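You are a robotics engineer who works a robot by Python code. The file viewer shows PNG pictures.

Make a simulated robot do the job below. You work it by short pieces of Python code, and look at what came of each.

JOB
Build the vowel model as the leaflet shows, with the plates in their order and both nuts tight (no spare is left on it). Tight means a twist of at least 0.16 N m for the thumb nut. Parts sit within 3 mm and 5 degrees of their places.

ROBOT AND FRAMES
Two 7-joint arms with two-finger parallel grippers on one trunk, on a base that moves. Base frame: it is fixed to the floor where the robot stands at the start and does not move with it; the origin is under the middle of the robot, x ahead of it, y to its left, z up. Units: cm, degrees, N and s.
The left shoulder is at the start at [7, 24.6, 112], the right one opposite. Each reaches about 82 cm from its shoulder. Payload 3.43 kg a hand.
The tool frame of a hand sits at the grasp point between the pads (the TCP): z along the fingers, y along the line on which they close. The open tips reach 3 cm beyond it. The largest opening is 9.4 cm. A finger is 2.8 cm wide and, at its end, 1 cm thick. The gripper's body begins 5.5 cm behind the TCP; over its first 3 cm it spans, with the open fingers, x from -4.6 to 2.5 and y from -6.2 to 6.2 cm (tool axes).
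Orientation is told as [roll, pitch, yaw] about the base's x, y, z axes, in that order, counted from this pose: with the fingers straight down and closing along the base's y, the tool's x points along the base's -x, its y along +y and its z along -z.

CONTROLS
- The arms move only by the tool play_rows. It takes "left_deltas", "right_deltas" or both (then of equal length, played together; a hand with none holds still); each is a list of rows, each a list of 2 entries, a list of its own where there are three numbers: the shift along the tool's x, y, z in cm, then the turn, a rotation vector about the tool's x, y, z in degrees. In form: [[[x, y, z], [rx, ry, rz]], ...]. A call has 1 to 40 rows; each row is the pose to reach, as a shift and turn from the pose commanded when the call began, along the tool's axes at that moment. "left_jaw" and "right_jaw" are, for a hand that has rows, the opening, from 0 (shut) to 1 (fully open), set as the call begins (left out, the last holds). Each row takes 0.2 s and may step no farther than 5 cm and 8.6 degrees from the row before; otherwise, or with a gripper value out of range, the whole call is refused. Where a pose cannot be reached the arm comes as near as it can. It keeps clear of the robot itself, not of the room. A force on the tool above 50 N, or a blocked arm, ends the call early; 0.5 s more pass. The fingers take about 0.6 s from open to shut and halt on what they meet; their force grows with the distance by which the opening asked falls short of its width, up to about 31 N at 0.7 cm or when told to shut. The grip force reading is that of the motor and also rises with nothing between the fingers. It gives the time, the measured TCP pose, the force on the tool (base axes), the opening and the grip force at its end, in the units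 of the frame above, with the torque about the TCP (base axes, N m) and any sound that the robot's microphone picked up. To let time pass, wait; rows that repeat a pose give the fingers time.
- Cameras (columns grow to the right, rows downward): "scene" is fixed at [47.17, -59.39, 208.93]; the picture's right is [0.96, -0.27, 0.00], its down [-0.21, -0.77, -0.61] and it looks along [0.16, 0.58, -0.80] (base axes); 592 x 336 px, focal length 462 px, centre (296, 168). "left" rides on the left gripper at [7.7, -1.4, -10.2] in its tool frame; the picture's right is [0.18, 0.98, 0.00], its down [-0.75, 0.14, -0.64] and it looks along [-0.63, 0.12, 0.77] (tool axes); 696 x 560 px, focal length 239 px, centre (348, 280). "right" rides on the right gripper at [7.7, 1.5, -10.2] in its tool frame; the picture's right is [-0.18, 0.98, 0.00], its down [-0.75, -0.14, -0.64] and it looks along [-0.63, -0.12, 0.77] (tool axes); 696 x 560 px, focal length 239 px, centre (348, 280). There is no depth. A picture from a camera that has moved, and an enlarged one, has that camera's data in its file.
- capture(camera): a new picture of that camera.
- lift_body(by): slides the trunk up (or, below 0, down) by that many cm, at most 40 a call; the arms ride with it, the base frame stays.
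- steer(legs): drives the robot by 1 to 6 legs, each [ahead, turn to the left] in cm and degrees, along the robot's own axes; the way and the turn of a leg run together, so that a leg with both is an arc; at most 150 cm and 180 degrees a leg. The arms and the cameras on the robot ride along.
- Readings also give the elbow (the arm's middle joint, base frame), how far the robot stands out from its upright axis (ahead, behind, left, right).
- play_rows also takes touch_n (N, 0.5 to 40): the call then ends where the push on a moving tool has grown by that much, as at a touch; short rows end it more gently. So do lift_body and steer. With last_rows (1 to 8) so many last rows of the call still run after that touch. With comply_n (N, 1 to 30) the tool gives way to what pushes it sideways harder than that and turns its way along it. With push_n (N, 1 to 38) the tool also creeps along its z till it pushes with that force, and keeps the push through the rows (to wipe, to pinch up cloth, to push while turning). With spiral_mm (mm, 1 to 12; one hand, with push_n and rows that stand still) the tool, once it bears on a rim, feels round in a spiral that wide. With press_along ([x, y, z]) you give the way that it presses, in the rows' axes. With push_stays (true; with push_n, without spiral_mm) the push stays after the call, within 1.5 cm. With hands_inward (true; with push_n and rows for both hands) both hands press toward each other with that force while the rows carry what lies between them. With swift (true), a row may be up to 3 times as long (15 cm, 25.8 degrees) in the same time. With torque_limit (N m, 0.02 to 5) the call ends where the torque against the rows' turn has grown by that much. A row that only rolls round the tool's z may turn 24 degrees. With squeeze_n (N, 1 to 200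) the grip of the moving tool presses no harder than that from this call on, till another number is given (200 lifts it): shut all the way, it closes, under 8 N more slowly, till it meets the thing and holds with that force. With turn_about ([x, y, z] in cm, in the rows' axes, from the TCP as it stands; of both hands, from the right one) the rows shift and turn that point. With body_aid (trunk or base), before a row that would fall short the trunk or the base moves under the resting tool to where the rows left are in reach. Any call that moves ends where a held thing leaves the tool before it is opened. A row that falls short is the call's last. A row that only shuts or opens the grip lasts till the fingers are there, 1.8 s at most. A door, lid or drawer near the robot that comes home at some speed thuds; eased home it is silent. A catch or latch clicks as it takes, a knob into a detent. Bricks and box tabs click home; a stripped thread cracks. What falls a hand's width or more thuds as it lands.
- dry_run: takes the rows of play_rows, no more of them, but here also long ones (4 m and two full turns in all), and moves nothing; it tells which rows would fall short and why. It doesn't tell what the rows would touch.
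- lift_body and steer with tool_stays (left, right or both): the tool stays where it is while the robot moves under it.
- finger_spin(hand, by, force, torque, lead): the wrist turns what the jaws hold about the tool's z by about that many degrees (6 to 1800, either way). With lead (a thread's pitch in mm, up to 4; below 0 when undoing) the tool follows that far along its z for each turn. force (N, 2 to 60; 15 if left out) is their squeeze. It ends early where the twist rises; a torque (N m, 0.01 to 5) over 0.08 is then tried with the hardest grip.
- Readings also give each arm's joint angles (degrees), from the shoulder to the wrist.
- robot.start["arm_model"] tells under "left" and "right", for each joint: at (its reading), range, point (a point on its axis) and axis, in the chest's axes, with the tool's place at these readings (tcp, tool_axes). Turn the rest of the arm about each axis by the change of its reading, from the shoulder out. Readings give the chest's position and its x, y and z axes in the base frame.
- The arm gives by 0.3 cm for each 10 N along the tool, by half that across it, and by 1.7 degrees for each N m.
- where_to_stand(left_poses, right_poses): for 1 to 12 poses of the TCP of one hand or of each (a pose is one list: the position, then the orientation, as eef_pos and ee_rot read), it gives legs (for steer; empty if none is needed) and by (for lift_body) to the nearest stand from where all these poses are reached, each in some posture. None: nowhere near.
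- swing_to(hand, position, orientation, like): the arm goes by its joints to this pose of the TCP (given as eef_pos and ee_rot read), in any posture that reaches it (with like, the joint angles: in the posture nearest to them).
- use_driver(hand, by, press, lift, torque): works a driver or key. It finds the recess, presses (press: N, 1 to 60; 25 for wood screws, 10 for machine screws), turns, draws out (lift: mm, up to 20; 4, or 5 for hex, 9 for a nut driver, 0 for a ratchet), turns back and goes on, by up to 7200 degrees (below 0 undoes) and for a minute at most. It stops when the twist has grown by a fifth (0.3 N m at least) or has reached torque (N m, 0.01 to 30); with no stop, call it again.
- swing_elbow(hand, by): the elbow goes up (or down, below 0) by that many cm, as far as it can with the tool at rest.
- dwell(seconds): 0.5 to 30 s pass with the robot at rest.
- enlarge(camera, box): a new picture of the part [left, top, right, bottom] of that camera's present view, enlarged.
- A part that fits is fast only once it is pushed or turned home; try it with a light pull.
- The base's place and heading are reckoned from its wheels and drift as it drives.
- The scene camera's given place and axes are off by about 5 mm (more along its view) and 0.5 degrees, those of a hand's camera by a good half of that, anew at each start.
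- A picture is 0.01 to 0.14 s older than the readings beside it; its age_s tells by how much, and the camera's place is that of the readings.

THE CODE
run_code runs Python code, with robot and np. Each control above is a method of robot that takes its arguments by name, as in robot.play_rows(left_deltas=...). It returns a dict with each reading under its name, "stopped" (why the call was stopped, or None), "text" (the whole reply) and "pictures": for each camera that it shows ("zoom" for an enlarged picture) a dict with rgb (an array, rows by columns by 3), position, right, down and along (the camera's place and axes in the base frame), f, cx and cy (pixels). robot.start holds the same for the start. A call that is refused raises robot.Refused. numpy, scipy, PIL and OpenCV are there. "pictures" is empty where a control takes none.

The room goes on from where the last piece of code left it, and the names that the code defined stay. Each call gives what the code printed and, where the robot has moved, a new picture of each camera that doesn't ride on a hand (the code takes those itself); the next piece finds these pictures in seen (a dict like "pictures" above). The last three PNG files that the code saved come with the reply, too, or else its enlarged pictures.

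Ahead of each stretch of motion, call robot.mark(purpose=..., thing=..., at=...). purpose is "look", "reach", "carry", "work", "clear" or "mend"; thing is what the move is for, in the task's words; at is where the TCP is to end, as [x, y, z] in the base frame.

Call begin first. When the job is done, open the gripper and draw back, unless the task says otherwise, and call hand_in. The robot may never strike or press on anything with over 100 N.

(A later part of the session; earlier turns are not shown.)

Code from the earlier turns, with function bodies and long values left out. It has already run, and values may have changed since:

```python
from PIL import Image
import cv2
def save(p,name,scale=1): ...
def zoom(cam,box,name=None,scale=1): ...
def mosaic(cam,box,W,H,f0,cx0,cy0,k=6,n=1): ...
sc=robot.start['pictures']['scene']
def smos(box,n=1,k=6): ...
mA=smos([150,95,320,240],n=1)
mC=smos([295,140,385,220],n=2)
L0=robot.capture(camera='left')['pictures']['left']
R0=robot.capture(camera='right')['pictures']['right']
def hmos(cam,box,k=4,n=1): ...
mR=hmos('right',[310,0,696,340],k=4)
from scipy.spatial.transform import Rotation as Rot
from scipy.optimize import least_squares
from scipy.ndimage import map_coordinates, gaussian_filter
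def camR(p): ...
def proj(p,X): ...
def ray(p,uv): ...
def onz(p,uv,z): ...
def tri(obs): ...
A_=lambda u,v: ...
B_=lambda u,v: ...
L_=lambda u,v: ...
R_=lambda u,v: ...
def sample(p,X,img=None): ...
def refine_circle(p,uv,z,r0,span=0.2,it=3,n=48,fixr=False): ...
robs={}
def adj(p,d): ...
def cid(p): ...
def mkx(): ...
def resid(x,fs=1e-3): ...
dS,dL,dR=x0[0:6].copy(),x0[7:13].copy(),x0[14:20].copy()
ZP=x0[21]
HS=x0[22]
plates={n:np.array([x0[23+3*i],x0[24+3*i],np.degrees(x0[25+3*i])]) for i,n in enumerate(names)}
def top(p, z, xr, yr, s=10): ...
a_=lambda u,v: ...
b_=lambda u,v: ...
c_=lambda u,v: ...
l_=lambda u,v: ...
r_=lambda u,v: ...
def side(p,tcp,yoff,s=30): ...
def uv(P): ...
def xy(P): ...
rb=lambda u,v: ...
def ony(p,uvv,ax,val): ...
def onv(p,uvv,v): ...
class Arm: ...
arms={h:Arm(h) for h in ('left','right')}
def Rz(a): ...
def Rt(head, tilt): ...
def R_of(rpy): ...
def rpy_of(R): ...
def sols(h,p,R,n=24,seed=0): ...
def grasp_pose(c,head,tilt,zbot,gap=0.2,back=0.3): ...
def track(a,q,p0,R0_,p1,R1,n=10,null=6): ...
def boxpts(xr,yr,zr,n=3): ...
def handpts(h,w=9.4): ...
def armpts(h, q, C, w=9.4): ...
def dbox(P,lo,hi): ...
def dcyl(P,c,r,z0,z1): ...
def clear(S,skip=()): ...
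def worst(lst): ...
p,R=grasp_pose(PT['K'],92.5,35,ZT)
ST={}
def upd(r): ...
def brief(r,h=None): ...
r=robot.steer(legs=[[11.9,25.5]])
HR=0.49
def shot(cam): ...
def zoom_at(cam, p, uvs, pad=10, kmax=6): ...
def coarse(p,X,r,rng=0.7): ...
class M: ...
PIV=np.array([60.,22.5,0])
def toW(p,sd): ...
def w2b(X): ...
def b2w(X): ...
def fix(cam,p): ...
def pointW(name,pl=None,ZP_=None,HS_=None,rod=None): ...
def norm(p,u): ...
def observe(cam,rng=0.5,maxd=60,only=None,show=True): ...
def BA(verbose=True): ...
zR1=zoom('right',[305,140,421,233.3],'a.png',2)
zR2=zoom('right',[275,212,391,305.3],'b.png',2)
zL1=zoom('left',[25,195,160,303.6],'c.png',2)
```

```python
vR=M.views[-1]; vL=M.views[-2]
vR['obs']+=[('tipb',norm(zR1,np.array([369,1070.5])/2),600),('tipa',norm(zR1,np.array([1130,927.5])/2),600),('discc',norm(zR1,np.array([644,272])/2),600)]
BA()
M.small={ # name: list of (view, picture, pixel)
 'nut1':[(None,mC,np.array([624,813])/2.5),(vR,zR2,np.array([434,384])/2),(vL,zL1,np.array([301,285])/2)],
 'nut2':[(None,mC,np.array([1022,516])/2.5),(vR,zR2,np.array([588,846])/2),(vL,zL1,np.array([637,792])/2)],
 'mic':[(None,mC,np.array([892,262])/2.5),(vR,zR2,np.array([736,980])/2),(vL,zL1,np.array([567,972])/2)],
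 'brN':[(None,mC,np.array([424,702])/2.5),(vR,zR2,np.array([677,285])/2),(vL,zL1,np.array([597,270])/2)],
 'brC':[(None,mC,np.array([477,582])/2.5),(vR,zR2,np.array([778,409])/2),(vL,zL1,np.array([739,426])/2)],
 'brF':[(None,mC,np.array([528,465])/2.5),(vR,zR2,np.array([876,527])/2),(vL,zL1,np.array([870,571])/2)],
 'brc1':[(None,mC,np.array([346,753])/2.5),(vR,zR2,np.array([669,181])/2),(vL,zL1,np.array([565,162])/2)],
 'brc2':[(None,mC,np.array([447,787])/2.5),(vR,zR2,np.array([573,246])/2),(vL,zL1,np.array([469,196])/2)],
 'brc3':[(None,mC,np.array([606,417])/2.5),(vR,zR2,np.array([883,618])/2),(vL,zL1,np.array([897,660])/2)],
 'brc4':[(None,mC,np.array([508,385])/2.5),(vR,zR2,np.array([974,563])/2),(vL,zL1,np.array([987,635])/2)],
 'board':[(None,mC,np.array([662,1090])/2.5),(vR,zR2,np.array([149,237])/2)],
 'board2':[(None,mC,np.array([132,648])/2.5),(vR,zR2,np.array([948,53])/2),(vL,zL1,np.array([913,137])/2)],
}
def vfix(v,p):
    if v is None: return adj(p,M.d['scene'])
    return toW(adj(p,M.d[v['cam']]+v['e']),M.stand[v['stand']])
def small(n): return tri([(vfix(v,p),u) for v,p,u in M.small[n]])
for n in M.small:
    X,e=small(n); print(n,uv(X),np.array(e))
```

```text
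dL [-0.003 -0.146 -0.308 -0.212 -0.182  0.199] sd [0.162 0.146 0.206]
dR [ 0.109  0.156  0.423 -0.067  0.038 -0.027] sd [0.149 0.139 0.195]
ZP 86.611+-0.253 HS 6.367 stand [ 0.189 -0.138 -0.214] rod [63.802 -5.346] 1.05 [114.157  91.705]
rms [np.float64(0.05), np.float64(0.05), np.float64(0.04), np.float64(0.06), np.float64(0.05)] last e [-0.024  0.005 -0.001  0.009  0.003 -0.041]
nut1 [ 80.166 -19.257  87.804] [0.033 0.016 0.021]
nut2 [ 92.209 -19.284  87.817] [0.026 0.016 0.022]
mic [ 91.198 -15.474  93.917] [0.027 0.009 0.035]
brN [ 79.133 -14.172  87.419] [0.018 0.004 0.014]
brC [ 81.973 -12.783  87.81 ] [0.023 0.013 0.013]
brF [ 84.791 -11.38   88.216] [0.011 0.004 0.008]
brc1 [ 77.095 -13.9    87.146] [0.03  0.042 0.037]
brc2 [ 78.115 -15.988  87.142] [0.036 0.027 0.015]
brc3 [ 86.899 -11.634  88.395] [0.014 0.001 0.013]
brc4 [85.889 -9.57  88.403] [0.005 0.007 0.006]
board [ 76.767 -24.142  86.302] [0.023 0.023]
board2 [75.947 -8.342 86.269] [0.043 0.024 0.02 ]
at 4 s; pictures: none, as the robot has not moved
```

```python
def plateB(n,near):
    # centre in the base frame, and the heading (perpendicular to the long axis) nearest to `near` (table frame)
    c=w2b(np.r_[M.pl[n][:2],M.ZP]); a=np.degrees(M.pl[n][2])-M.stand[M.cur][2]-90
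    a=(a-25.5-near+90)%180-90+near+25.5; return c,a
def fwd(a): return np.array([np.cos(np.radians(a)),np.sin(np.radians(a)),0])
UP=np.array([0,0,1.]); TILT=35
def FL(v): return [round(float(a),3) for a in v]
c,a=plateB('K',90); pg,Rg=grasp_pose(c,a,TILT,M.ZP-1.2); ph=pg+UP*5.5-fwd(a)*2
print(uv(pg),a-25.5,rpy_of(Rg))
robot.mark(purpose='reach',thing='black plate',at=FL(pg))
r=robot.swing_to(hand='right',position=FL(ph),orientation=FL(rpy_of(Rg)),like=[110,56,44,82,-15,-70,-75]); brief(r,'right')
print(ph,r['right_eef_pos'],r['chest position'])
observe('right'); BA()
```

```text
[ 65.475 -31.828  88.814] 92.70103460226346 [  0.    -35.    118.201]
t 8.2 stopped None
  right uv [ 65.68 -33.75  94.36] rot [0.1, -35.0, 118.1] F [0.3, -0.3, 0.0] T [0.01, -0.05, 0.03] w 9.39 ff 0.0 q [111.9, 56.0, 42.4, 80.7, -12.0, -72.7, -75.5]
[73.744 -2.303 94.314] [73.81, -2.19, 94.36] [11.41, 2.48, 118.95]
right saw ['G2a', 'G2b', 'G4a', 'Ka']
dL [-0.033 -0.106 -0.034 -0.217 -0.313  0.346] sd [0.118 0.135 0.133]
dR [-0.06   0.174  0.626 -0.042 -0.086  0.142] sd [0.067 0.128 0.112]
ZP 86.229+-0.144 HS 6.400 stand [ 0.231 -0.118 -0.207] rod [63.959 -5.586] 0.85 [113.919  91.347]
rms [np.float64(0.07), np.float64(0.05), np.float64(0.06), np.float64(0.06), np.float64(0.06), np.float64(0.16)] last e [-0.     0.003  0.008  0.034  0.008  0.045]
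at 8 s; pictures: scene, right.png
```

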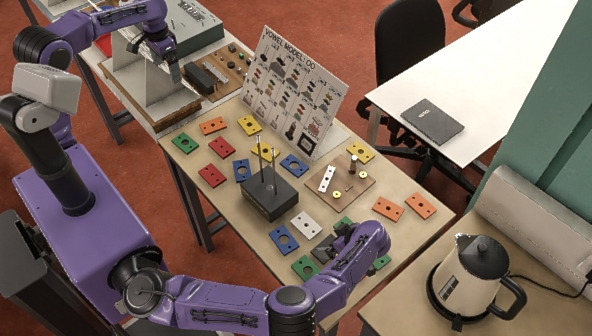

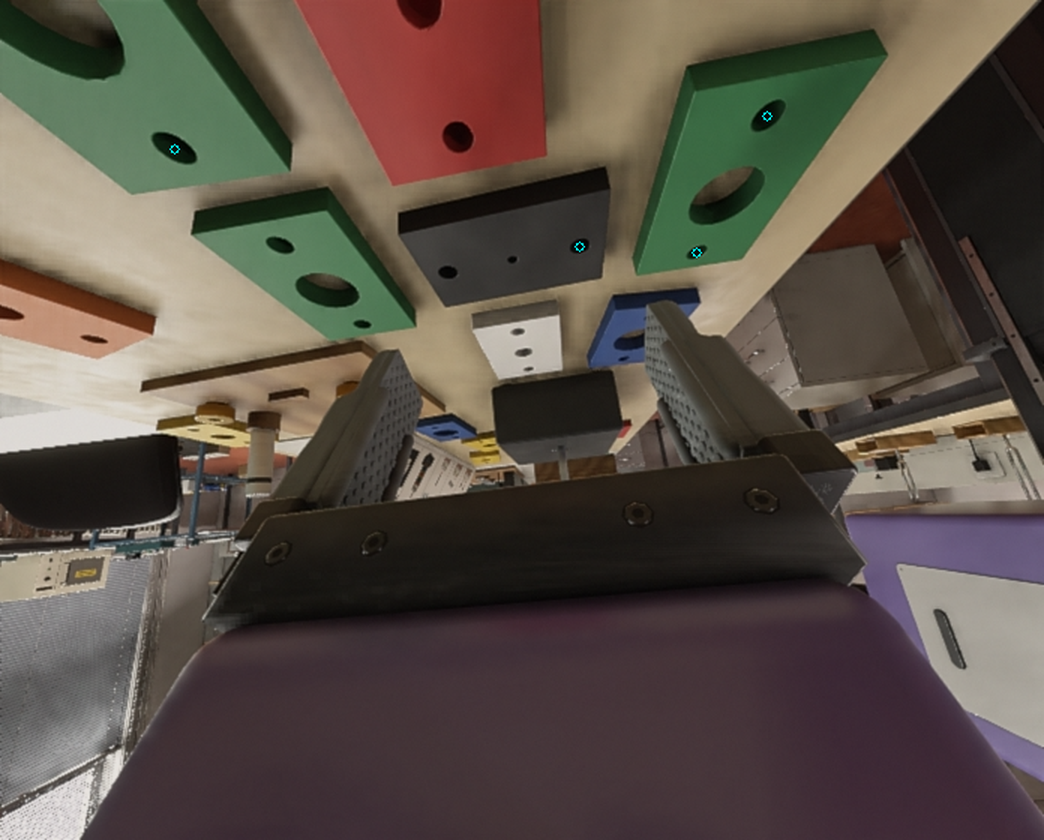

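```python
M.views.pop(); pR,vv=observe('right',show=False); BA()
def pose(h): return np.array(ST[h+'_eef_pos'],float),R_of(ST[h+'_ee_rot'])
def fixB(cam,p): return adj(p,M.d[cam])   # hand camera in the reported base frame
def draw(im,p,X,col=(255,0,255),s=1,closed=True):
    u=(proj(p,np.array(X))*s-0.5)*16; cv2.polylines(im,[u.astype(np.int32)],closed,col,1,cv2.LINE_AA,4)
def fingerview(h):
    p0,R=pose(h); p=shot(h); w=ST[h+'_gripper_width']; ims=[]
    for g in (-1,1):
        X=p0+np.array([[1.4,g*w/2,-2],[1.4,g*w/2,3],[-1.4,g*w/2,3],[-1.4,g*w/2,-2]])@R.T
        z=fixB(h,zoom_at(h,p,proj(fixB(h,p),X[1:3]),pad=30)); im=(np.clip(z['rgb']/200.,0,1)**0.7*255).astype(np.uint8); draw(im,z,X,closed=False)
        draw(im,z,p0+np.array([[1.4,g*w/2,3],[1.4,g*(w/2+1),3],[1.4,g*(w/2+1),1]])@R.T,closed=False); ims.append(im)
    return np.hstack(ims)
Image.fromarray(np.vstack([fingerview('right'),fingerview('left')])).save('a.png')
```

```text
right saw ['B3a', 'G2a', 'G2b', 'G3a', 'G3b', 'G4a', 'Ka', 'Kb', 'O2a', 'R3a', 'Wa', 'Wb', 'Y3b']
dL [-0.042 -0.108 -0.039 -0.208 -0.305  0.333] sd [0.118 0.13  0.127]
dR [-0.066  0.175  0.632 -0.052 -0.068  0.125] sd [0.065 0.128 0.111]
ZP 86.236+-0.144 HS 6.398 stand [ 0.217 -0.116 -0.207] rod [63.963 -5.589] 0.87 [113.917  91.348]
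rms [np.float64(0.07), np.float64(0.05), np.float64(0.05), np.float64(0.06), np.float64(0.06), np.float64(0.07)] last e [0.    0.001 0.01  0.011 0.017 0.037]
at 8 s; pictures: a.png
```

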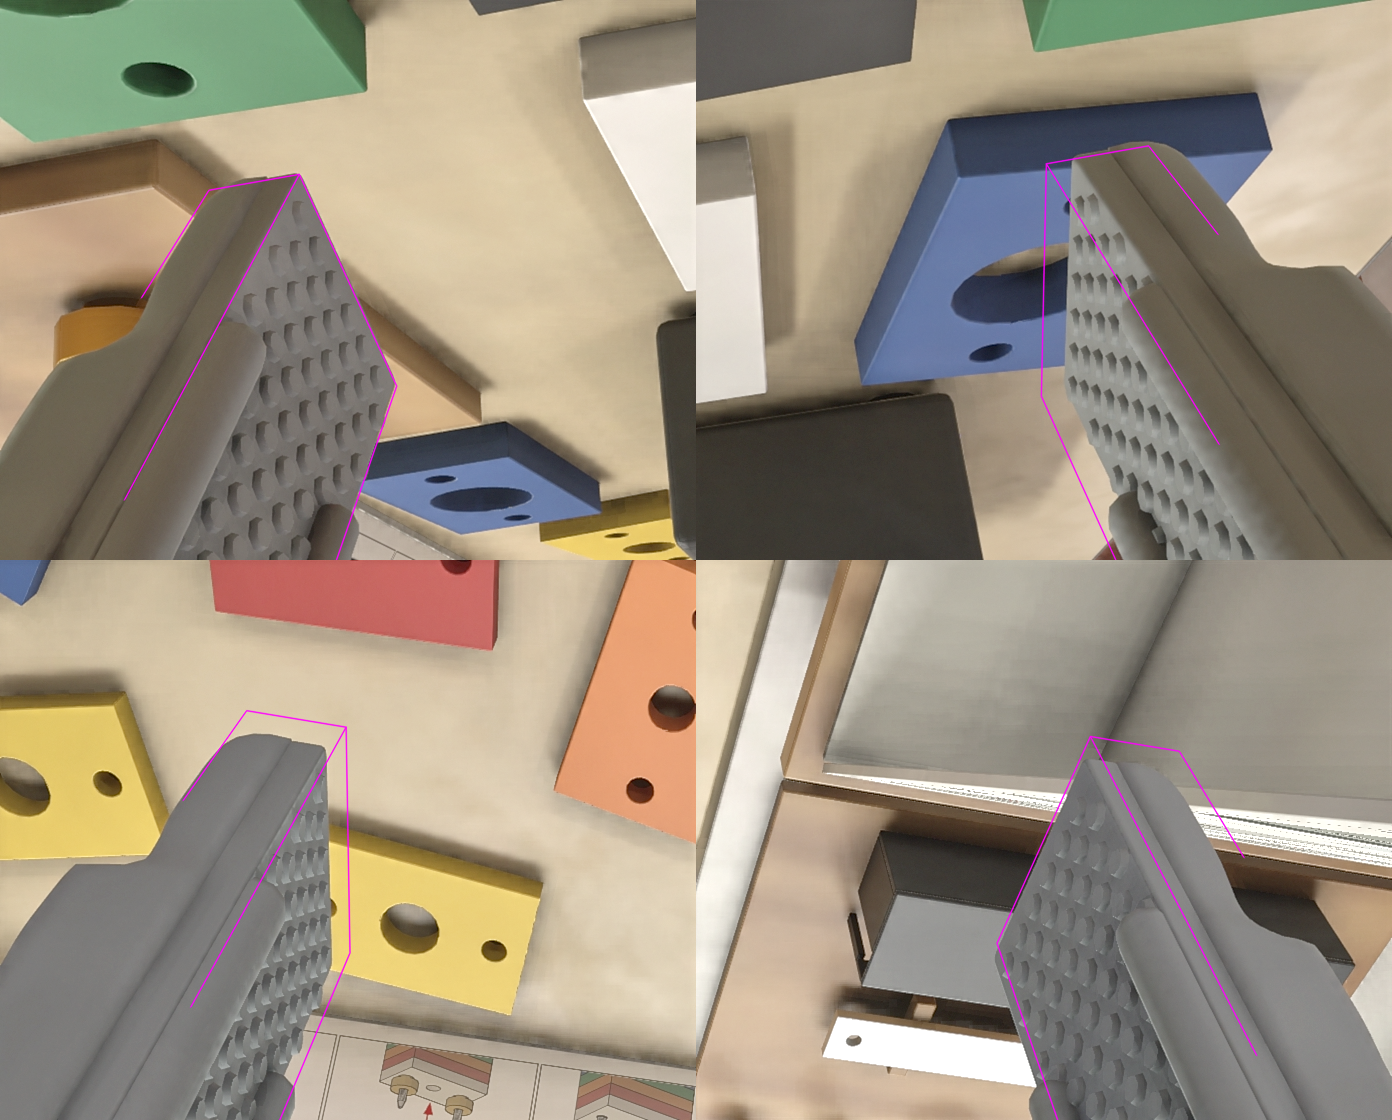

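```python
FO=[]
pix={('right',-1):[(299.5,174),(396,386)],('right',1):[(377,156),(370,380)],('left',-1):[(325,186),(332,400)],('left',1):[(395,200),(299,398)]}
for (h,g),us in pix.items():
    p0,R=pose(h); p=shot(h); w=ST[h+'_gripper_width']
    X=p0+np.array([[1.4,g*w/2,3],[-1.4,g*w/2,3]])@R.T
    z=zoom_at(h,p,proj(fixB(h,p),X),pad=30)
    print(h,(z['position']-p0)@R,Rot.from_matrix(R.T@camR(z)).as_rotvec(degrees=True))
    for sx,u in zip((1,-1),us): FO.append((h,g,sx,norm(z,u),(z['position']-p0)@R,R.T@camR(z)))
import inspect
def BA(verbose=True):
    ns=sorted(M.pl); sts=[s for s in M.stand if s]; V=M.views
    x=np.r_[M.d['scene'],M.d['left'],M.d['right'],M.ZP,M.HS,M.rod,np.concatenate([M.pl[n] for n in ns]),np.concatenate([M.stand[s] for s in sts]),np.concatenate([v.get('e',np.zeros(6)) for v in V]),M.fg]
    i0=25;i1=i0+3*len(ns);i2=i1+3*len(sts); ci={'scene':0,'left':6,'right':12}
    pre=[]
    for v in V:
        idx=[];sg=[]
        for k,u,w in v['obs']:
            idx.append(len(ns) if k.startswith('tip') else len(ns)+1 if k.startswith('disc') else ns.index(k[:-1])); sg.append({'a':1,'b':-1,'c':0}[k[-1]])
        pre.append((np.array(idx,int),np.array(sg),np.array([o[1] for o in v['obs']]).reshape(-1,2),np.array([o[2] for o in v['obs']]),camR(v['p'])))
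    def vres(x,j):
        v=V[j]; idx,sg,U,w,R=pre[j]; e=x[i2+6*j:i2+6*j+6]
        T=np.vstack([np.c_[x[i0:i1].reshape(-1,3),np.full(len(ns),x[18])],np.r_[x[20:23],x[23]],np.r_[x[20:23],x[24]]])[idx]
        X=np.c_[T[:,0]+sg*x[19]/2*np.cos(T[:,2]),T[:,1]+sg*x[19]/2*np.sin(T[:,2]),T[:,3]]
        if v['stand'] and v['cam']!='scene':
            k=i1+3*sts.index(v['stand']); X=(X-PIV-[x[k],x[k+1],0])@Rz(x[k+2])+PIV
        d=x[ci[v['cam']]:ci[v['cam']]+6]+e
        c=(X-v['p']['position']-R@d[:3])@(R@Rot.from_rotvec(np.radians(d[3:])).as_matrix())
        return np.r_[((c[:,:2]/c[:,2:]-U)*w[:,None]/0.25).ravel(),e/(np.array([.04,.04,.04,.06,.06,.06]) if v['cam']!='scene' else 1e-3)]
    def pres(x):
        a,b,c=x[-3:]; r=[]
        for h,g,sx,u,cp,cr in FO:
            d=x[ci[h]:ci[h]+6]; q=(np.array([sx*a,g*b,c])-cp-cr@d[:3])@(cr@Rot.from_rotvec(np.radians(d[3:])).as_matrix())
            r+=list((q[:2]/q[2]-u)*1400/3)
        return np.r_[r,(x[-3:]-[1.35,4.72,3.0])/[.1,.1,.08],x[:18]/np.r_[[.4,.4,.7,.4,.4,.4],[.2,.2,.35,.25,.25,.25]*2],x[i1:i2]/2,(x[19]-6.4)/0.005]
    for it in range(5):
        rows=[];rs=[]
        for j,v in enumerate(V):
            r0=vres(x,j); J=np.zeros((len(r0),len(x)))
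            cols=list(range(ci[v['cam']],ci[v['cam']]+6))+list(range(18,25))+[i0+3*a+b for a in set(pre[j][0]) if a<len(ns) for b in range(3)]+list(range(i1,i2))+list(range(i2+6*j,i2+6*j+6))
            for c in cols:
                y=x.copy(); y[c]+=1e-5; J[:,c]=(vres(y,j)-r0)/1e-5
            w=np.ones(len(r0))
            if it>=2: w[:-6]=1/np.sqrt(1+(r0[:-6]/2.5)**2)
            rows.append(J*w[:,None]); rs.append(r0*w); v['rms']=float(np.sqrt(np.mean(r0[:-6]**2))*.25) if len(r0)>6 else 0
        rp=pres(x); Jp=np.zeros((len(rp),len(x)))
        for c in list(range(20))+list(range(i1,i2))+[-3,-2,-1]:
            y=x.copy(); y[c]+=1e-5; Jp[:,c]=(pres(y)-rp)/1e-5
        J=np.vstack(rows+[Jp]); r=np.concatenate(rs+[rp]); Hs=J.T@J+1e-6*np.eye(len(x)); x=x-np.linalg.solve(Hs,J.T@r)
    sd=np.sqrt(np.diag(np.linalg.inv(Hs)))
    for c in ci: M.d[c]=x[ci[c]:ci[c]+6]
    M.ZP,M.HS,M.rod,M.fg=x[18],x[19],x[20:25],x[-3:]
    for i,n in enumerate(ns): M.pl[n]=x[i0+3*i:i0+3*i+3]
    for i,s in enumerate(sts): M.stand[s]=x[i1+3*i:i1+3*i+3]
    for j,v in enumerate(V): v['e']=x[i2+6*j:i2+6*j+6]
    if verbose>1:
        print('dL',M.d['left'],'sd',sd[6:9]);print('dR',M.d['right'],'sd',sd[12:15]); print('finger',M.fg,rp[:16].round(1))
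    if verbose:
        print('ZP %.3f+-%.3f HS %.3f'%(M.ZP,sd[18],M.HS),'stand',M.stand[M.cur],'rod',uv(w2b(np.r_[M.rod[:2],0]))[:2],round(np.degrees(M.rod[2])-M.stand[M.cur][2]-115.5,2),M.rod[3:])
        print('rms',[round(v['rms'],2) for v in V][-6:],'last e',V[-1]['e'])
M.fg=np.array([1.35,4.72,3.0]); BA(2)
# plate size
pw=fix('right',pR)
for k,u in (('Kfar1',(443,307)),('Kfar2',(603,277)),('Knear1',(399,233)),('Knear2',(610,188))):
    X=onz(pw,np.array(u)/1.5,M.ZP)-np.r_[M.pl['K'][:2],M.ZP]; print(k,X@Rz(np.degrees(M.pl['K'][2])))
```

```text
right [  7.933   1.641 -10.142] [-28.918 -35.103  95.953]
right [  7.933   1.641 -10.142] [-28.918 -35.103  95.953]
left [  7.712  -1.539 -10.2  ] [-33.285 -27.62   75.91 ]
left [  7.712  -1.539 -10.2  ] [-33.285 -27.62   75.91 ]
dL [ 0.014 -0.238 -0.251 -0.204 -0.161  0.171] sd [0.022 0.047 0.067]
dR [-0.211  0.256  0.529 -0.05   0.065  0.023] sd [0.021 0.046 0.06 ]
finger [1.374 4.876 2.997] [-0.5 -0.4 -1.1 -2.2  0.   1.3 -0.6  2.6  0.8 -0.8  0.1  0.3 -0.3 -0.4  1.3 -0.5]
ZP 86.288+-0.060 HS 6.406 stand [ 0.086 -0.045 -0.217] rod [63.937 -5.643] 1.07 [114.015  91.415]
rms [0.06, 0.06, 0.06, 0.05, 0.07, 0.07] last e [ 0.025 -0.024  0.009  0.031  0.081  0.079]
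Kfar1 [-4.557 -2.689  0.   ]
Kfar2 [ 4.379 -2.687  0.   ]
Knear1 [-4.358  2.859  0.   ]
Knear2 [4.303 2.824 0.   ]
at 8 s; pictures: 167_zoom.png, 169_zoom.png, 171_zoom.png
```

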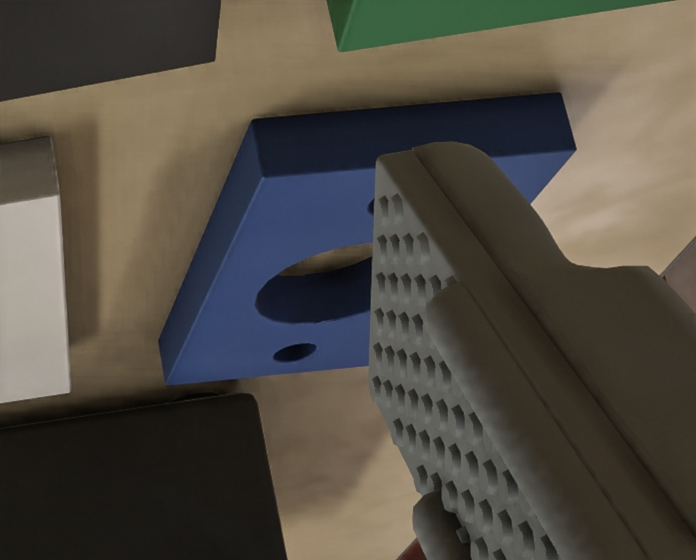

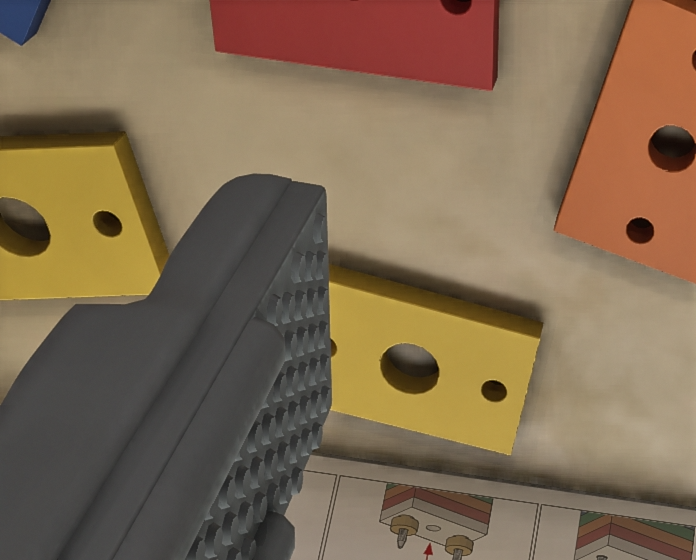

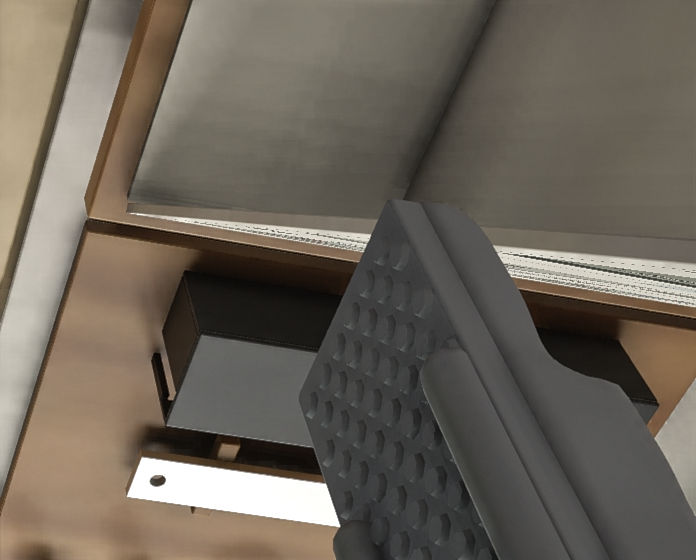

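```python
def slerp(Ra,Rb,s): return Rot.from_rotvec(s*Rot.from_matrix(Rb@Ra.T).as_rotvec()).as_matrix()@Ra
def dense(way,blend=4.0):
    # way: [(p,R)...]; corners are rounded; returns dense poses
    n=len(way); P=[np.array(w[0],float) for w in way]; Rs=[w[1] for w in way]
    ln=[np.linalg.norm(P[i+1]-P[i]) for i in range(n-1)]
    bl=[0]+[(way[i][2] if len(way[i])>2 else blend) for i in range(1,n-1)]+[0]
    def at(t):
        i=min(int(t),n-2); s=t-i; return P[i]+(P[i+1]-P[i])*s,slerp(Rs[i],Rs[i+1],s)
    fa=[0]*n; fb=[0]*n
    for i in range(1,n-1):
        fa[i]=min(bl[i]/max(ln[i-1],1e-6),0.5 if i>1 else 0.9); fb[i]=min(bl[i]/max(ln[i],1e-6),0.5 if i<n-2 else 0.9)
    out=[]
    for i in range(n-1):
        out+=[at(t) for t in np.linspace(i+fb[i],i+1-fa[i+1],24)]
        if i+1<n-1:
            (pa,Ra),(pb,Rb)=at(i+1-fa[i+1]),at(i+1+fb[i+1]); pm,Rm=P[i+1],Rs[i+1]
            for s in np.linspace(0,1,24)[1:-1]:
                out.append(((1-s)**2*pa+2*s*(1-s)*pm+s*s*pb,slerp(slerp(Ra,Rm,s),slerp(Rm,Rb,s),s)))
    return out
def timed(D,v=20,w=36,acc=30,vf=None):
    P=np.array([d[0] for d in D]); dp=np.linalg.norm(np.diff(P,axis=0),axis=1)
    da=np.array([np.degrees(Rot.from_matrix(D[i+1][1]@D[i][1].T).magnitude()) for i in range(len(D)-1)])
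    ds=np.maximum(np.maximum(dp,da*v/w),1e-6); s=np.r_[0,np.cumsum(ds)]
    g=np.linspace(0,s[-1],400); Pg=np.stack([np.interp(g,s,P[:,k]) for k in range(3)],1)
    V=np.full(400,float(v)) if vf is None else np.minimum(v,[vf(p) for p in Pg]); V[0]=V[-1]=0; h=g[1]
    for i in range(1,400): V[i]=min(V[i],np.sqrt(V[i-1]**2+2*acc*h))
    for i in range(398,-1,-1): V[i]=min(V[i],np.sqrt(V[i+1]**2+2*acc*h))
    T=np.r_[0,np.cumsum(2*h/(V[1:]+V[:-1]))]; n=max(1,int(np.ceil(T[-1]/0.2)))
    out=[]
    for t in np.linspace(0,T[-1],n+1)[1:]:
        f=np.interp(np.interp(t,T,g),s,np.arange(len(D))); i=min(int(f),len(D)-2); f-=i
        out.append((D[i][0]+(D[i+1][0]-D[i][0])*f,slerp(D[i][1],D[i+1][1],f)))
    return out
def rows_of(ref,poses):
    p0,R0_=ref
    return [[FL((p-p0)@R0_),FL(Rot.from_matrix(R0_.T@R).as_rotvec(degrees=True))] for p,R in poses]
def vispose(h,v):
    # TCP pose in the base frame, with the reading's noise taken out by the picture fit
    p0,R0_=pose(h); a=adj(v['p'],M.d[h]); b=adj(v['p'],M.d[h]+v['e']); D=camR(b)@camR(a).T
    return b['position']+D@(p0-a['position']),D@R0_
def chestC(): return uv(np.array(ST['chest position'],float))
RTB=Rz(-25.5)
def check(h,poses,skip=(),w=9.4,other=True):
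    a=arms[h]; q=np.array(ST[h+'_joint angles'],float); C=chestC(); L=[]; mg=99; em=0
    o='left' if h=='right' else 'right'; So=armpts(o,np.array(ST[o+'_joint angles'],float),C); dm=99
    for p,R in poses:
        q,e=a.ik(uv(p)-C,RTB@R,q,it=14,null=3); S=armpts(h,q,C,w); L.append(clear(S,skip)); mg=min(mg,a.margin(q)); em=max(em,e)
        if other: dm=min(dm,(np.linalg.norm(S[:,None,:3]-So[None,:,:3],axis=-1)-S[:,None,3]-So[None,:,3]).min())
    print('  check',h,len(poses),'rows',worst(L),'other arm',round(dm,1),'margin',round(mg),'err',round(em,2)); return worst(L),dm
def play(h,poses,ref=None,jaw=None,quiet=False,**kw):
    ref=pose(h) if ref is None else ref
    a={h+'_deltas':rows_of(ref,poses)}
    if jaw is not None: a[h+'_jaw']=jaw
    r=robot.play_rows(**a,**kw); upd(r)
    if not quiet: brief(r,h); print('   miss',uv(np.array(r[h+'_eef_pos'])-poses[-1][0]).round(2),Rot.from_matrix(RTB@R_of(r[h+'_ee_rot'])@poses[-1][1].T@RTB.T).as_rotvec(degrees=True).round(2))
    return r
def dry(h,poses,ref=None):
    r=robot.dry_run(**{h+'_deltas':rows_of(pose(h) if ref is None else ref,poses)}); print('  dry:',r['text'][:500]); return r
def grip(h,jaw,n=1,**kw):
    r=robot.play_rows(**{h+'_deltas':[[[0,0,0],[0,0,0]]]*n,h+'_jaw':jaw},**kw); brief(r,h); return r
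ZT=M.ZP-1.2
c,a=plateB('K',90); pg,Rg=grasp_pose(c,a,TILT,M.ZP-1.2,gap=0.22)
ref=vispose('right',vv); print(ref[0],pose('right')[0],pg)
ps=timed(dense([ref,(pg+UP*2.2,Rg),(pg,Rg)],1.0),v=5); check('right',ps); 
r=play('right',ps,ref,touch_n=4)
```

```text
[73.766 -2.206 94.332] [73.81 -2.19 94.36] [73.125 -0.881 88.511]
  check right 7 rows {'table': 0.2, 'board': 7.1, 'kettle': 9.6} other arm 42.8 margin 59 err 0.0
t 11.0 stopped None
  right uv [ 65.66 -32.35  88.48] rot [0.1, -35.1, 118.1] F [-0.1, -0.7, -0.4] T [0.0, 0.0, 0.04] w 9.39 ff 0.1 q [103.1, 52.0, 43.4, 77.3, -11.5, -65.7, -82.0]
  > right joints allow a turn about the tool's z of: [290.0, -100.0]
   miss [ 0.04 -0.07 -0.03] [ 0.1   0.09 -0.1 ]
at 11 s; pictures: scene
```

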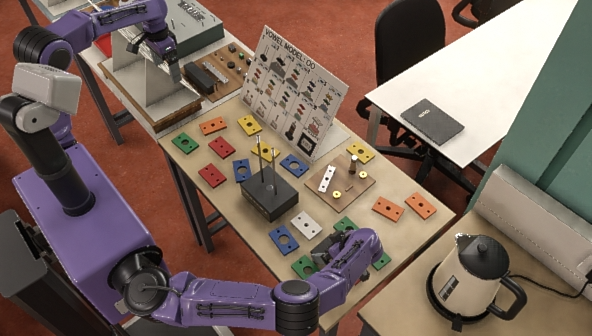

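```python
z0=zoom('right',[200,150,500,391]); 
r=grip('right',0.0)
z1=zoom('right',[200,150,500,391]); Image.fromarray((np.clip(np.hstack([z0['rgb'],z1['rgb']])/200.,0,1)**0.7*255).astype(np.uint8)).save('a.png')
```

```text
t 11.7 stopped None
  right uv [ 65.63 -32.38  88.47] rot [0.1, -35.1, 118.0] F [0.2, 0.3, 1.3] T [-0.04, 0.03, -0.02] w 8.73 ff 30.8 q [103.1, 52.0, 43.4, 77.4, -11.6, -65.7, -82.0]
  > right joints allow a turn about the tool's z of: [290.0, -100.0]
at 12 s; pictures: scene, a.png
```

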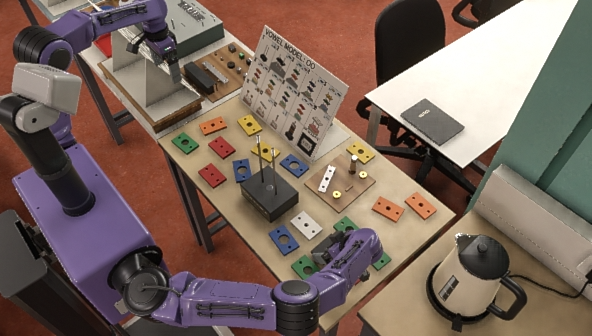

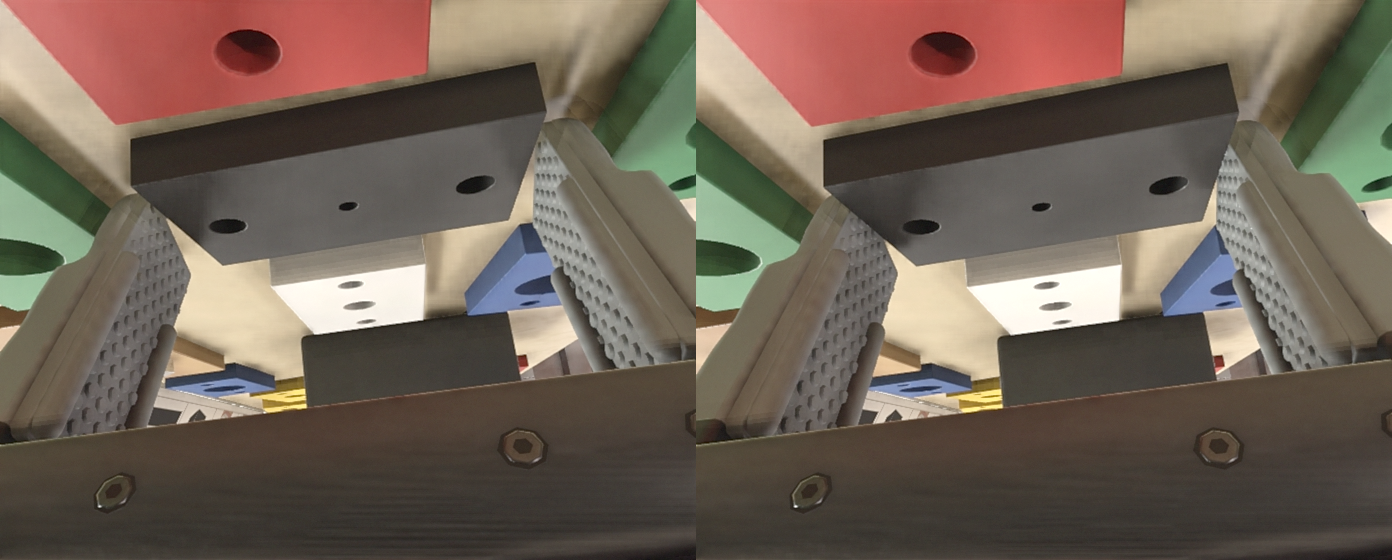

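```python
DIM=np.array([8.8,5.6,1.2,0.5]); CR={'K':0.25,'R':0.55,'O':0.8,'Y':1.05,'G':1.45,'B':1.7,'W':0.7}
def plate_edges(dim,rc,camloc):
    # plate frame: origin at the middle of the top face, x across, y along the holes, z up. returns points and tangents
    L,W,T,hr=dim; E=[]
    def seg(a,b,n):
        a,b=np.array(a,float),np.array(b,float); t=np.linspace(0.1,0.9,n)[:,None]; E.append((a+(b-a)*t,np.tile((b-a)/np.linalg.norm(b-a),(n,1))))
    for s in (1,-1):
        seg([s*W/2,-L/2,0],[s*W/2,L/2,0],24); seg([-W/2,s*L/2,0],[W/2,s*L/2,0],14)
        if s*camloc[0]>W/2+1:
            seg([s*W/2,-L/2,-T],[s*W/2,L/2,-T],24)
            for g in (1,-1): seg([s*W/2,g*L/2,0],[s*W/2,g*L/2,-T],5)
        if s*camloc[1]>L/2+1:
            seg([-W/2,s*L/2,-T],[W/2,s*L/2,-T],14)
    for y,r in ((3.2,hr),(-3.2,hr))+(((0,rc),) if rc else ()):
        th=np.linspace(0,2*np.pi,24,endpoint=False); E.append((np.c_[r*np.cos(th),y+r*np.sin(th),0*th],np.c_[-np.sin(th),np.cos(th),0*th]))
    return np.vstack([e[0] for e in E]),np.vstack([e[1] for e in E])
def edge_search(img,u,nrm,span):
    s=np.arange(-span,span+0.01,0.5); U=u[:,None,:]+nrm[:,None,:]*s[None,:,None]-0.5
    v=np.stack([map_coordinates(img[...,c],[U[...,1],U[...,0]],order=1,mode='nearest') for c in range(3)],-1)
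    g=np.linalg.norm(np.gradient(v,axis=1),axis=-1); gw=g*np.exp(-0.5*(s/(span*0.9))**2)
    j=np.clip(gw.argmax(1),1,len(s)-2); ii=np.arange(len(u)); a,b,c=g[ii,j-1],g[ii,j],g[ii,j+1]
    off=np.clip(0.5*(a-c)/np.minimum(a-2*b+c,-1e-6),-1,1)
    ins=(u[:,0]>2)&(u[:,1]>2)&(u[:,0]<img.shape[1]-2)&(u[:,1]<img.shape[0]-2)
    return u+nrm*(s[j]+off*0.5)[:,None],np.clip(b/1.5,0,1)*ins
def fit_plate(pics,c,Rp,rc=0,spans=(12,7,4,3),fitdim=False,prior=(1,1,1,5,5,5),edges=None,show=None):
    edges=edges or plate_edges
    imgs=[gaussian_filter(np.sqrt(p['rgb'].astype(np.float32)*255),(0.8,0.8,0)) for p in pics]; x=np.zeros(10)
    cl=[(p['position']-c)@Rp for p in pics]
    def model(x,i):
        P,T=edges(DIM+x[6:],rc,cl[i]); R=Rp@Rot.from_rotvec(np.radians(x[3:6])).as_matrix(); return c+Rp@x[:3]+P@R.T,T@R.T
    for sp in spans:
        T_=[]
        for i,p in enumerate(pics):
            P,T=model(x,i); u=proj(p,P); t=proj(p,P+T*0.01)-u; t/=np.linalg.norm(t,axis=1)[:,None]; n=np.c_[-t[:,1],t[:,0]]
            T_.append((n,*edge_search(imgs[i],u,n,sp)))
        f=lambda x:np.concatenate([((proj(p,model(x,i)[0])-T_[i][1])*T_[i][0]).sum(1)*T_[i][2] for i,p in enumerate(pics)]+[x[:6]/np.array(prior)*0.5,x[6:]*(1 if fitdim else 1e3)])
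        so=least_squares(f,x,loss='cauchy',f_scale=max(0.5,sp/5)); x=so.x
    if show:
        ims=[]
        for i,p in enumerate(pics):
            im=(np.clip(p['rgb']/220.,0,1)**0.7*255).astype(np.uint8)
            for u in proj(p,model(x,i)[0]): cv2.circle(im,(int(u[0]),int(u[1])),1,(255,0,255),-1)
            ims.append(cv2.resize(im,(int(im.shape[1]*560/im.shape[0]),560)))
        Image.fromarray(np.hstack(ims)).save(show)
    return c+Rp@x[:3],Rp@Rot.from_rotvec(np.radians(x[3:6])).as_matrix(),DIM+x[6:],float(np.mean(np.abs(so.fun[:-10])<0.7))
zq=fixB('right',z1)
c1,R1,d1,q1=fit_plate([zq],c,Rz(a),fitdim=True,prior=(1,1,0.02,0.1,0.1,5),show='a.png'); print(c1-c,Rot.from_matrix(Rz(a).T@R1).as_rotvec(degrees=True),d1,q1)
c1,R1,d1,q1=fit_plate([zq],c,Rz(a)); print(c1-c,Rot.from_matrix(Rz(a).T@R1).as_rotvec(degrees=True),d1,q1)
```

```text
[0.087 0.068 0.069] [-0.066 -0.026 -0.152] [8.765 5.591 1.154 0.466] 0.9810126582278481
[0.058 0.124 0.043] [-0.116 -0.024 -0.151] [8.8 5.6 1.2 0.5] 0.6455696202531646
at 12 s; pictures: a.png
```

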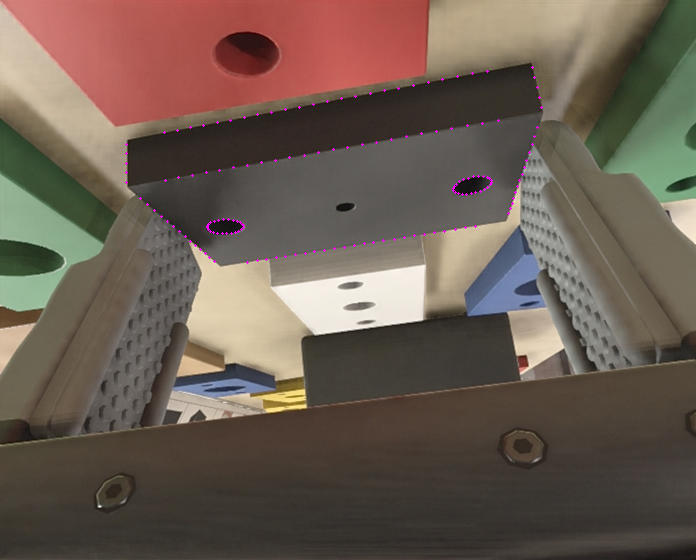

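```python
DIM=np.array([8.77,5.59,1.16,0.47])
HELD={}
def hold_from(h,c,Rp):
    p0,R=pose(h); HELD[h]=((c-p0)@R,R.T@Rp)
def tcp_for(h,c,Rp):
    o,Rr=HELD[h]; R=Rp@Rr.T; return c-R@o,R
def held_now(h,ref=None):
    p0,R=pose(h) if ref is None else ref; o,Rr=HELD[h]; return p0+R@o,R@Rr
def rodsB():
    c=w2b(np.r_[M.rod[:2],M.rod[3]]); return c,np.degrees(M.rod[2])-M.stand[M.cur][2]-90
def held_clear(h,poses,half=(2.8,4.4,1.2)):
    B=boxpts((-half[0],half[0]),(-half[1],half[1]),(-half[2],0),7); L=[]
    for ps in poses:
        c,R=held_now(h,ps); L.append(clear(np.c_[uv(c+B@R.T),np.zeros(len(B))],skip=('table',)))
    print('  held',worst(L)); return worst(L)
c1,R1,d1,q1=fit_plate([zq],c,Rz(a)); hold_from('right',c1,R1); print(HELD,q1)
M.gone.add('K')
rc_,ra=rodsB(); pt,Rt_=tcp_for('right',rc_+UP*(1.2+1.5),Rz(ra))
p0,R0_=pose('right'); d=pt-p0; d[2]=0; dn=d/np.linalg.norm(d)
way=[(p0,R0_),(p0+UP*7,R0_,5),(pt-dn*11+UP*2.0,slerp(R0_,Rt_,0.8),8),(pt,Rt_)]
ps=timed(dense(way),v=20,w=38); check('right',ps); held_clear('right',ps); dry('right',ps)
```

```text
{'right': (array([ 0.147, -0.101,  2.484]), array([[-0.819,  0.002, -0.574],
       [ 0.   ,  1.   ,  0.003],
       [ 0.574,  0.002, -0.819]]))} 0.9810126582278481
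  check right 17 rows {'table': 0.8, 'rods': 1.7, 'board': 7.2} other arm 24.1 margin 1 err 0.0
  held {'rods': 1.3, 'board': 7.3}
  dry: every row is in reach
at 12 s; pictures: scene
```

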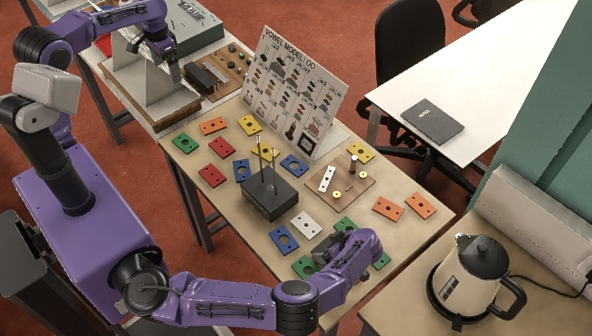

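```python
robot.mark(purpose='carry',thing='black plate',at=FL(pt-UP*(M.rod[3]+1.5-M.rod[4])))
r=play('right',ps); print(r['chest position'],r['right_elbow'])
pR=shot('right'); zz=zoom('right',[215,110,475,319],'a.png',1.6)
cS=adj(sc,M.d['scene']); ctr=b2w(held_now('right')[0]); zs=zoom_at('scene',sc,proj(cS,np.array([ctr,ctr-UP*6])),pad=15); save(zs,'b.png',2)
```

```text
t 15.6 stopped None
  right uv [ 62.34  -5.33 118.74] rot [0.1, -35.1, 26.8] F [-0.2, -0.9, -0.6] T [0.0, -0.01, -0.02] w 8.73 ff 31.3 q [168.3, -1.7, 35.5, 106.4, -27.6, -44.8, 70.1]
  > right joints allow a turn about the tool's z of: [100.0, -280.0]
   miss [-0.29  0.25 -0.09] [-0.08 -0.04  0.31]
[11.42, 2.61, 119.09] [34.54, -10.59, 146.86]
at 16 s; pictures: scene, a.png, b.png
```

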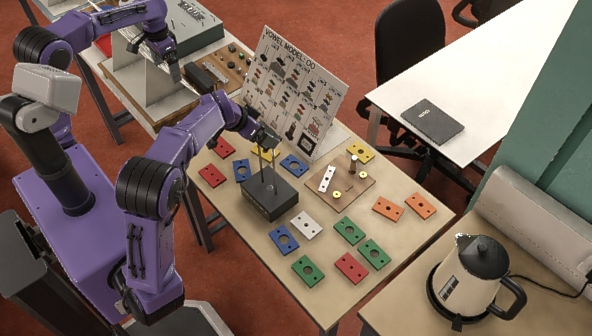

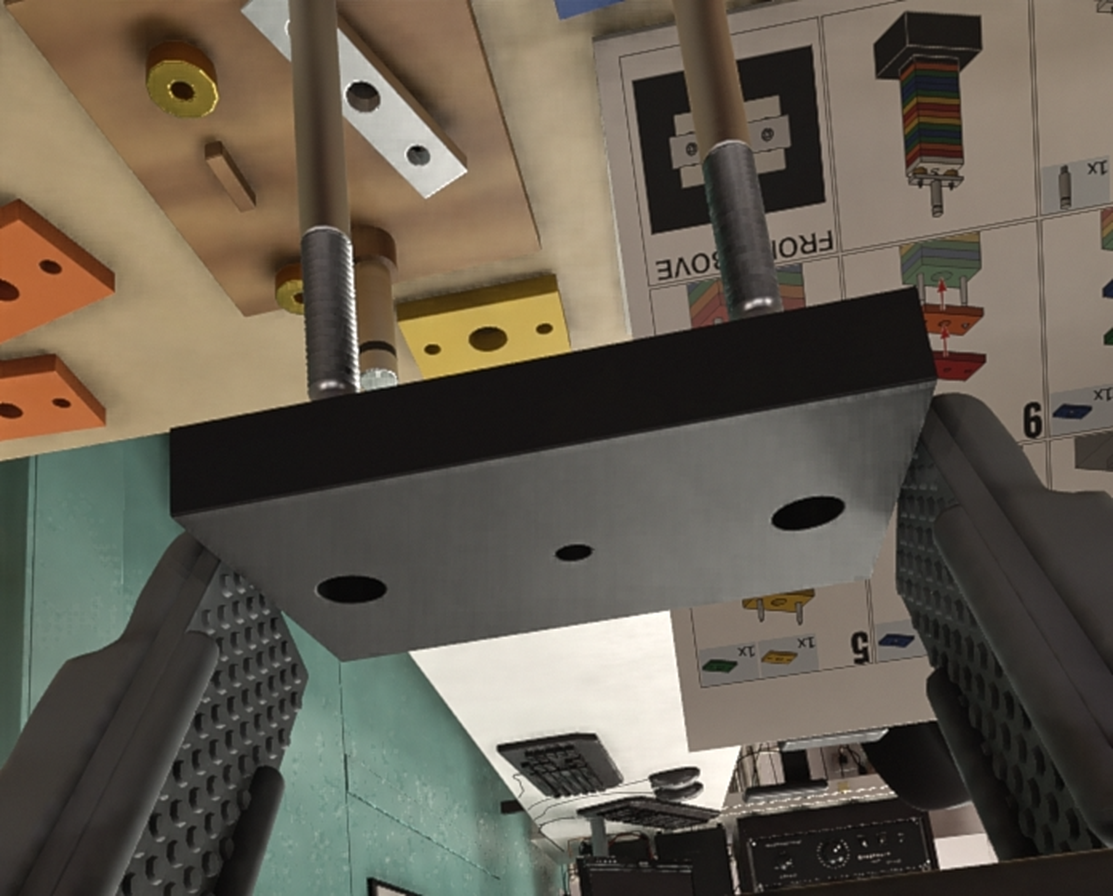

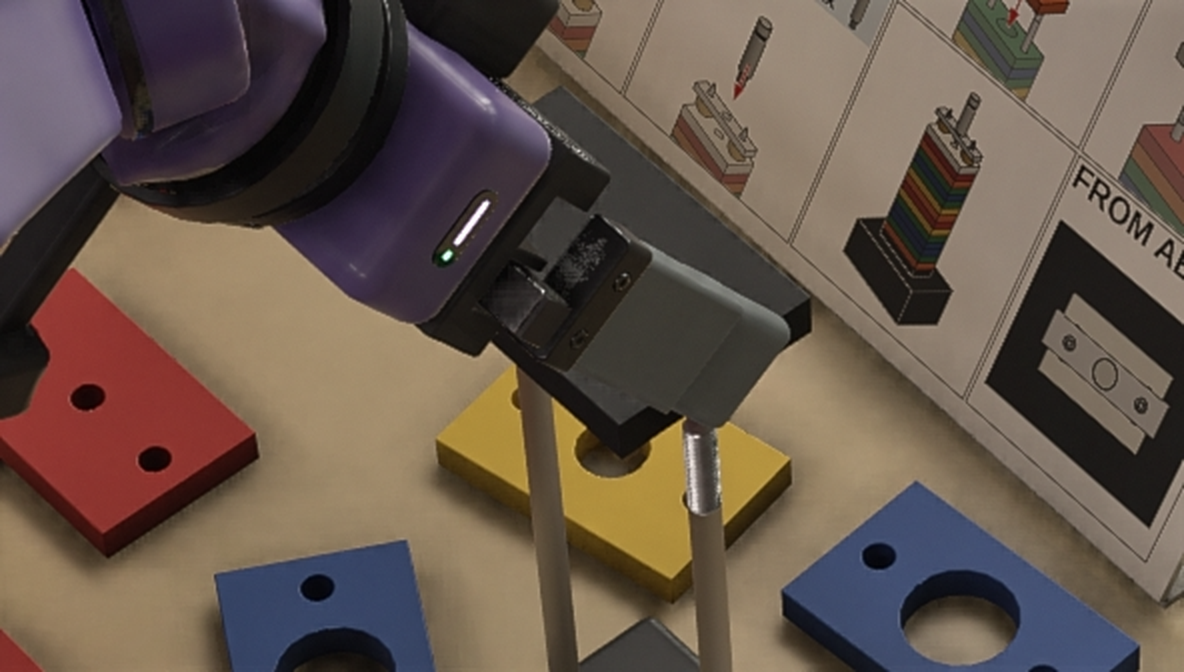

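```python
RR=[0.38]
def fit_rods(p,c,a,zr,spans=(14,8,4,3),lean=0.1,fitr=False,show=None,rr=None):
    # c: point midway between the rods at the tips' height; returns the same, and the heading
    img=gaussian_filter(np.sqrt(p['rgb'].astype(np.float32)*255),(0.8,0.8,0)); x=np.zeros(6); zs=np.linspace(*zr,30); r0=rr or RR[0]
    def model(x):
        out=[]; ax=np.array([np.radians(x[3]),np.radians(x[4]),1.])
        for g in (1,-1):
            P=c+[x[0],x[1],0]+g*3.2*fwd(a+x[2]+90)+ax*(zs-c[2])[:,None]
            d=P-p['position']; d[:,2]=0; dist=np.linalg.norm(d,axis=1)[:,None]; d/=dist; n=np.c_[-d[:,1],d[:,0],0*zs]
            for s in (1,-1): out.append(P+s*n*(r0+x[5]))
        return np.vstack(out)
    for sp in spans:
        P=model(x); u=proj(p,P); t=proj(p,P+UP*0.01)-u; t/=np.linalg.norm(t,axis=1)[:,None]; n=np.c_[-t[:,1],t[:,0]]
        tg,w=edge_search(img,u,n,sp)
        f=lambda x:np.r_[((proj(p,model(x))-tg)*n).sum(1)*w,x[:3]/[1,1,3]*0.5,x[3:5]/lean*0.5,x[5]*(1 if fitr else 1e3)]
        so=least_squares(f,x,loss='cauchy',f_scale=max(0.5,sp/5)); x=so.x
    if show:
        im=(np.clip(p['rgb']/220.,0,1)**0.7*255).astype(np.uint8)
        for u in proj(p,model(x)): cv2.circle(im,(int(u[0]),int(u[1])),1,(255,0,255),-1)
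        Image.fromarray(im).save(show)
    return c+[x[0],x[1],0],a+x[2],x[3:5],r0+x[5],float(np.mean((np.abs(so.fun[:-6])<0.7)&(w>0.2)))
zq=fixB('right',zz); cp,Rp=held_now('right'); cp2,Rp2,_,q1=fit_plate([zq],cp,Rp,show='a.png'); print('plate',uv(cp2),cp2-cp,Rot.from_matrix(Rz(ra).T@Rp2).as_rotvec(degrees=True),q1)
zr_=fixB('right',zoom_at('right',pR,proj(fixB('right',pR),np.array([rc_+g*4*fwd(ra+90)-UP*dz for g in (1,-1) for dz in (1,14)])),pad=10))
for zr,ln in (((100,110.3),0.1),((100,110.3),3),((106,110.3),0.1)):
    o=fit_rods(zr_,rc_,ra,zr,fitr=True,lean=ln,show='b.png'); print('rods',uv(o[0]),o[1]-25.5,o[2:])
print('map',uv(rc_),ra-25.5)
pR,vv=observe('right',show=False); BA(2); print(vispose('right',vv)[0]-pose('right')[0])
```

```text
plate [ 63.716  -5.436 116.738] [ 0.078 -0.01   0.115] [0.01  0.292 0.565] 0.9556962025316456
rods [ 63.929  -5.617 114.015] 2.2442581809366473 (array([0.044, 0.16 ]), np.float64(0.39170212272994454), 0.875)
rods [ 63.957  -5.619 114.015] 2.232503792262513 (array([0.224, 0.228]), np.float64(0.39272889703856345), 0.8666666666666667)
rods [ 63.873  -5.639 114.015] 3.7902715037227708 (array([-0.022,  0.075]), np.float64(0.3908261935676201), 0.8333333333333334)
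map [ 63.937  -5.643 114.015] 1.0704615436453082
right saw ['B2a', 'B2b', 'G3a', 'G3b', 'G4a', 'G4b', 'O2a', 'R3a', 'Wb', 'Y1a', 'Y1b', 'Y2a', 'Y2b']
dL [ 0.018 -0.233 -0.254 -0.207 -0.172  0.184] sd [0.022 0.044 0.056]
dR [-0.215  0.257  0.529 -0.045  0.067  0.062] sd [0.02  0.041 0.046]
finger [1.374 4.876 2.992] [-0.4 -0.2 -1.  -2.   0.   1.2 -0.5  2.5  0.8 -0.8  0.1  0.3 -0.4 -0.5  1.3 -0.6]
ZP 86.296+-0.051 HS 6.407 stand [ 0.091 -0.063 -0.221] rod [63.941 -5.636] 1.05 [114.025  91.427]
rms [0.06, 0.06, 0.05, 0.07, 0.09, 0.06] last e [-0.03  -0.027  0.008  0.026  0.018  0.077]
[ 0.006 -0.021 -0.035]
at 16 s; pictures: a.png, b.png
```

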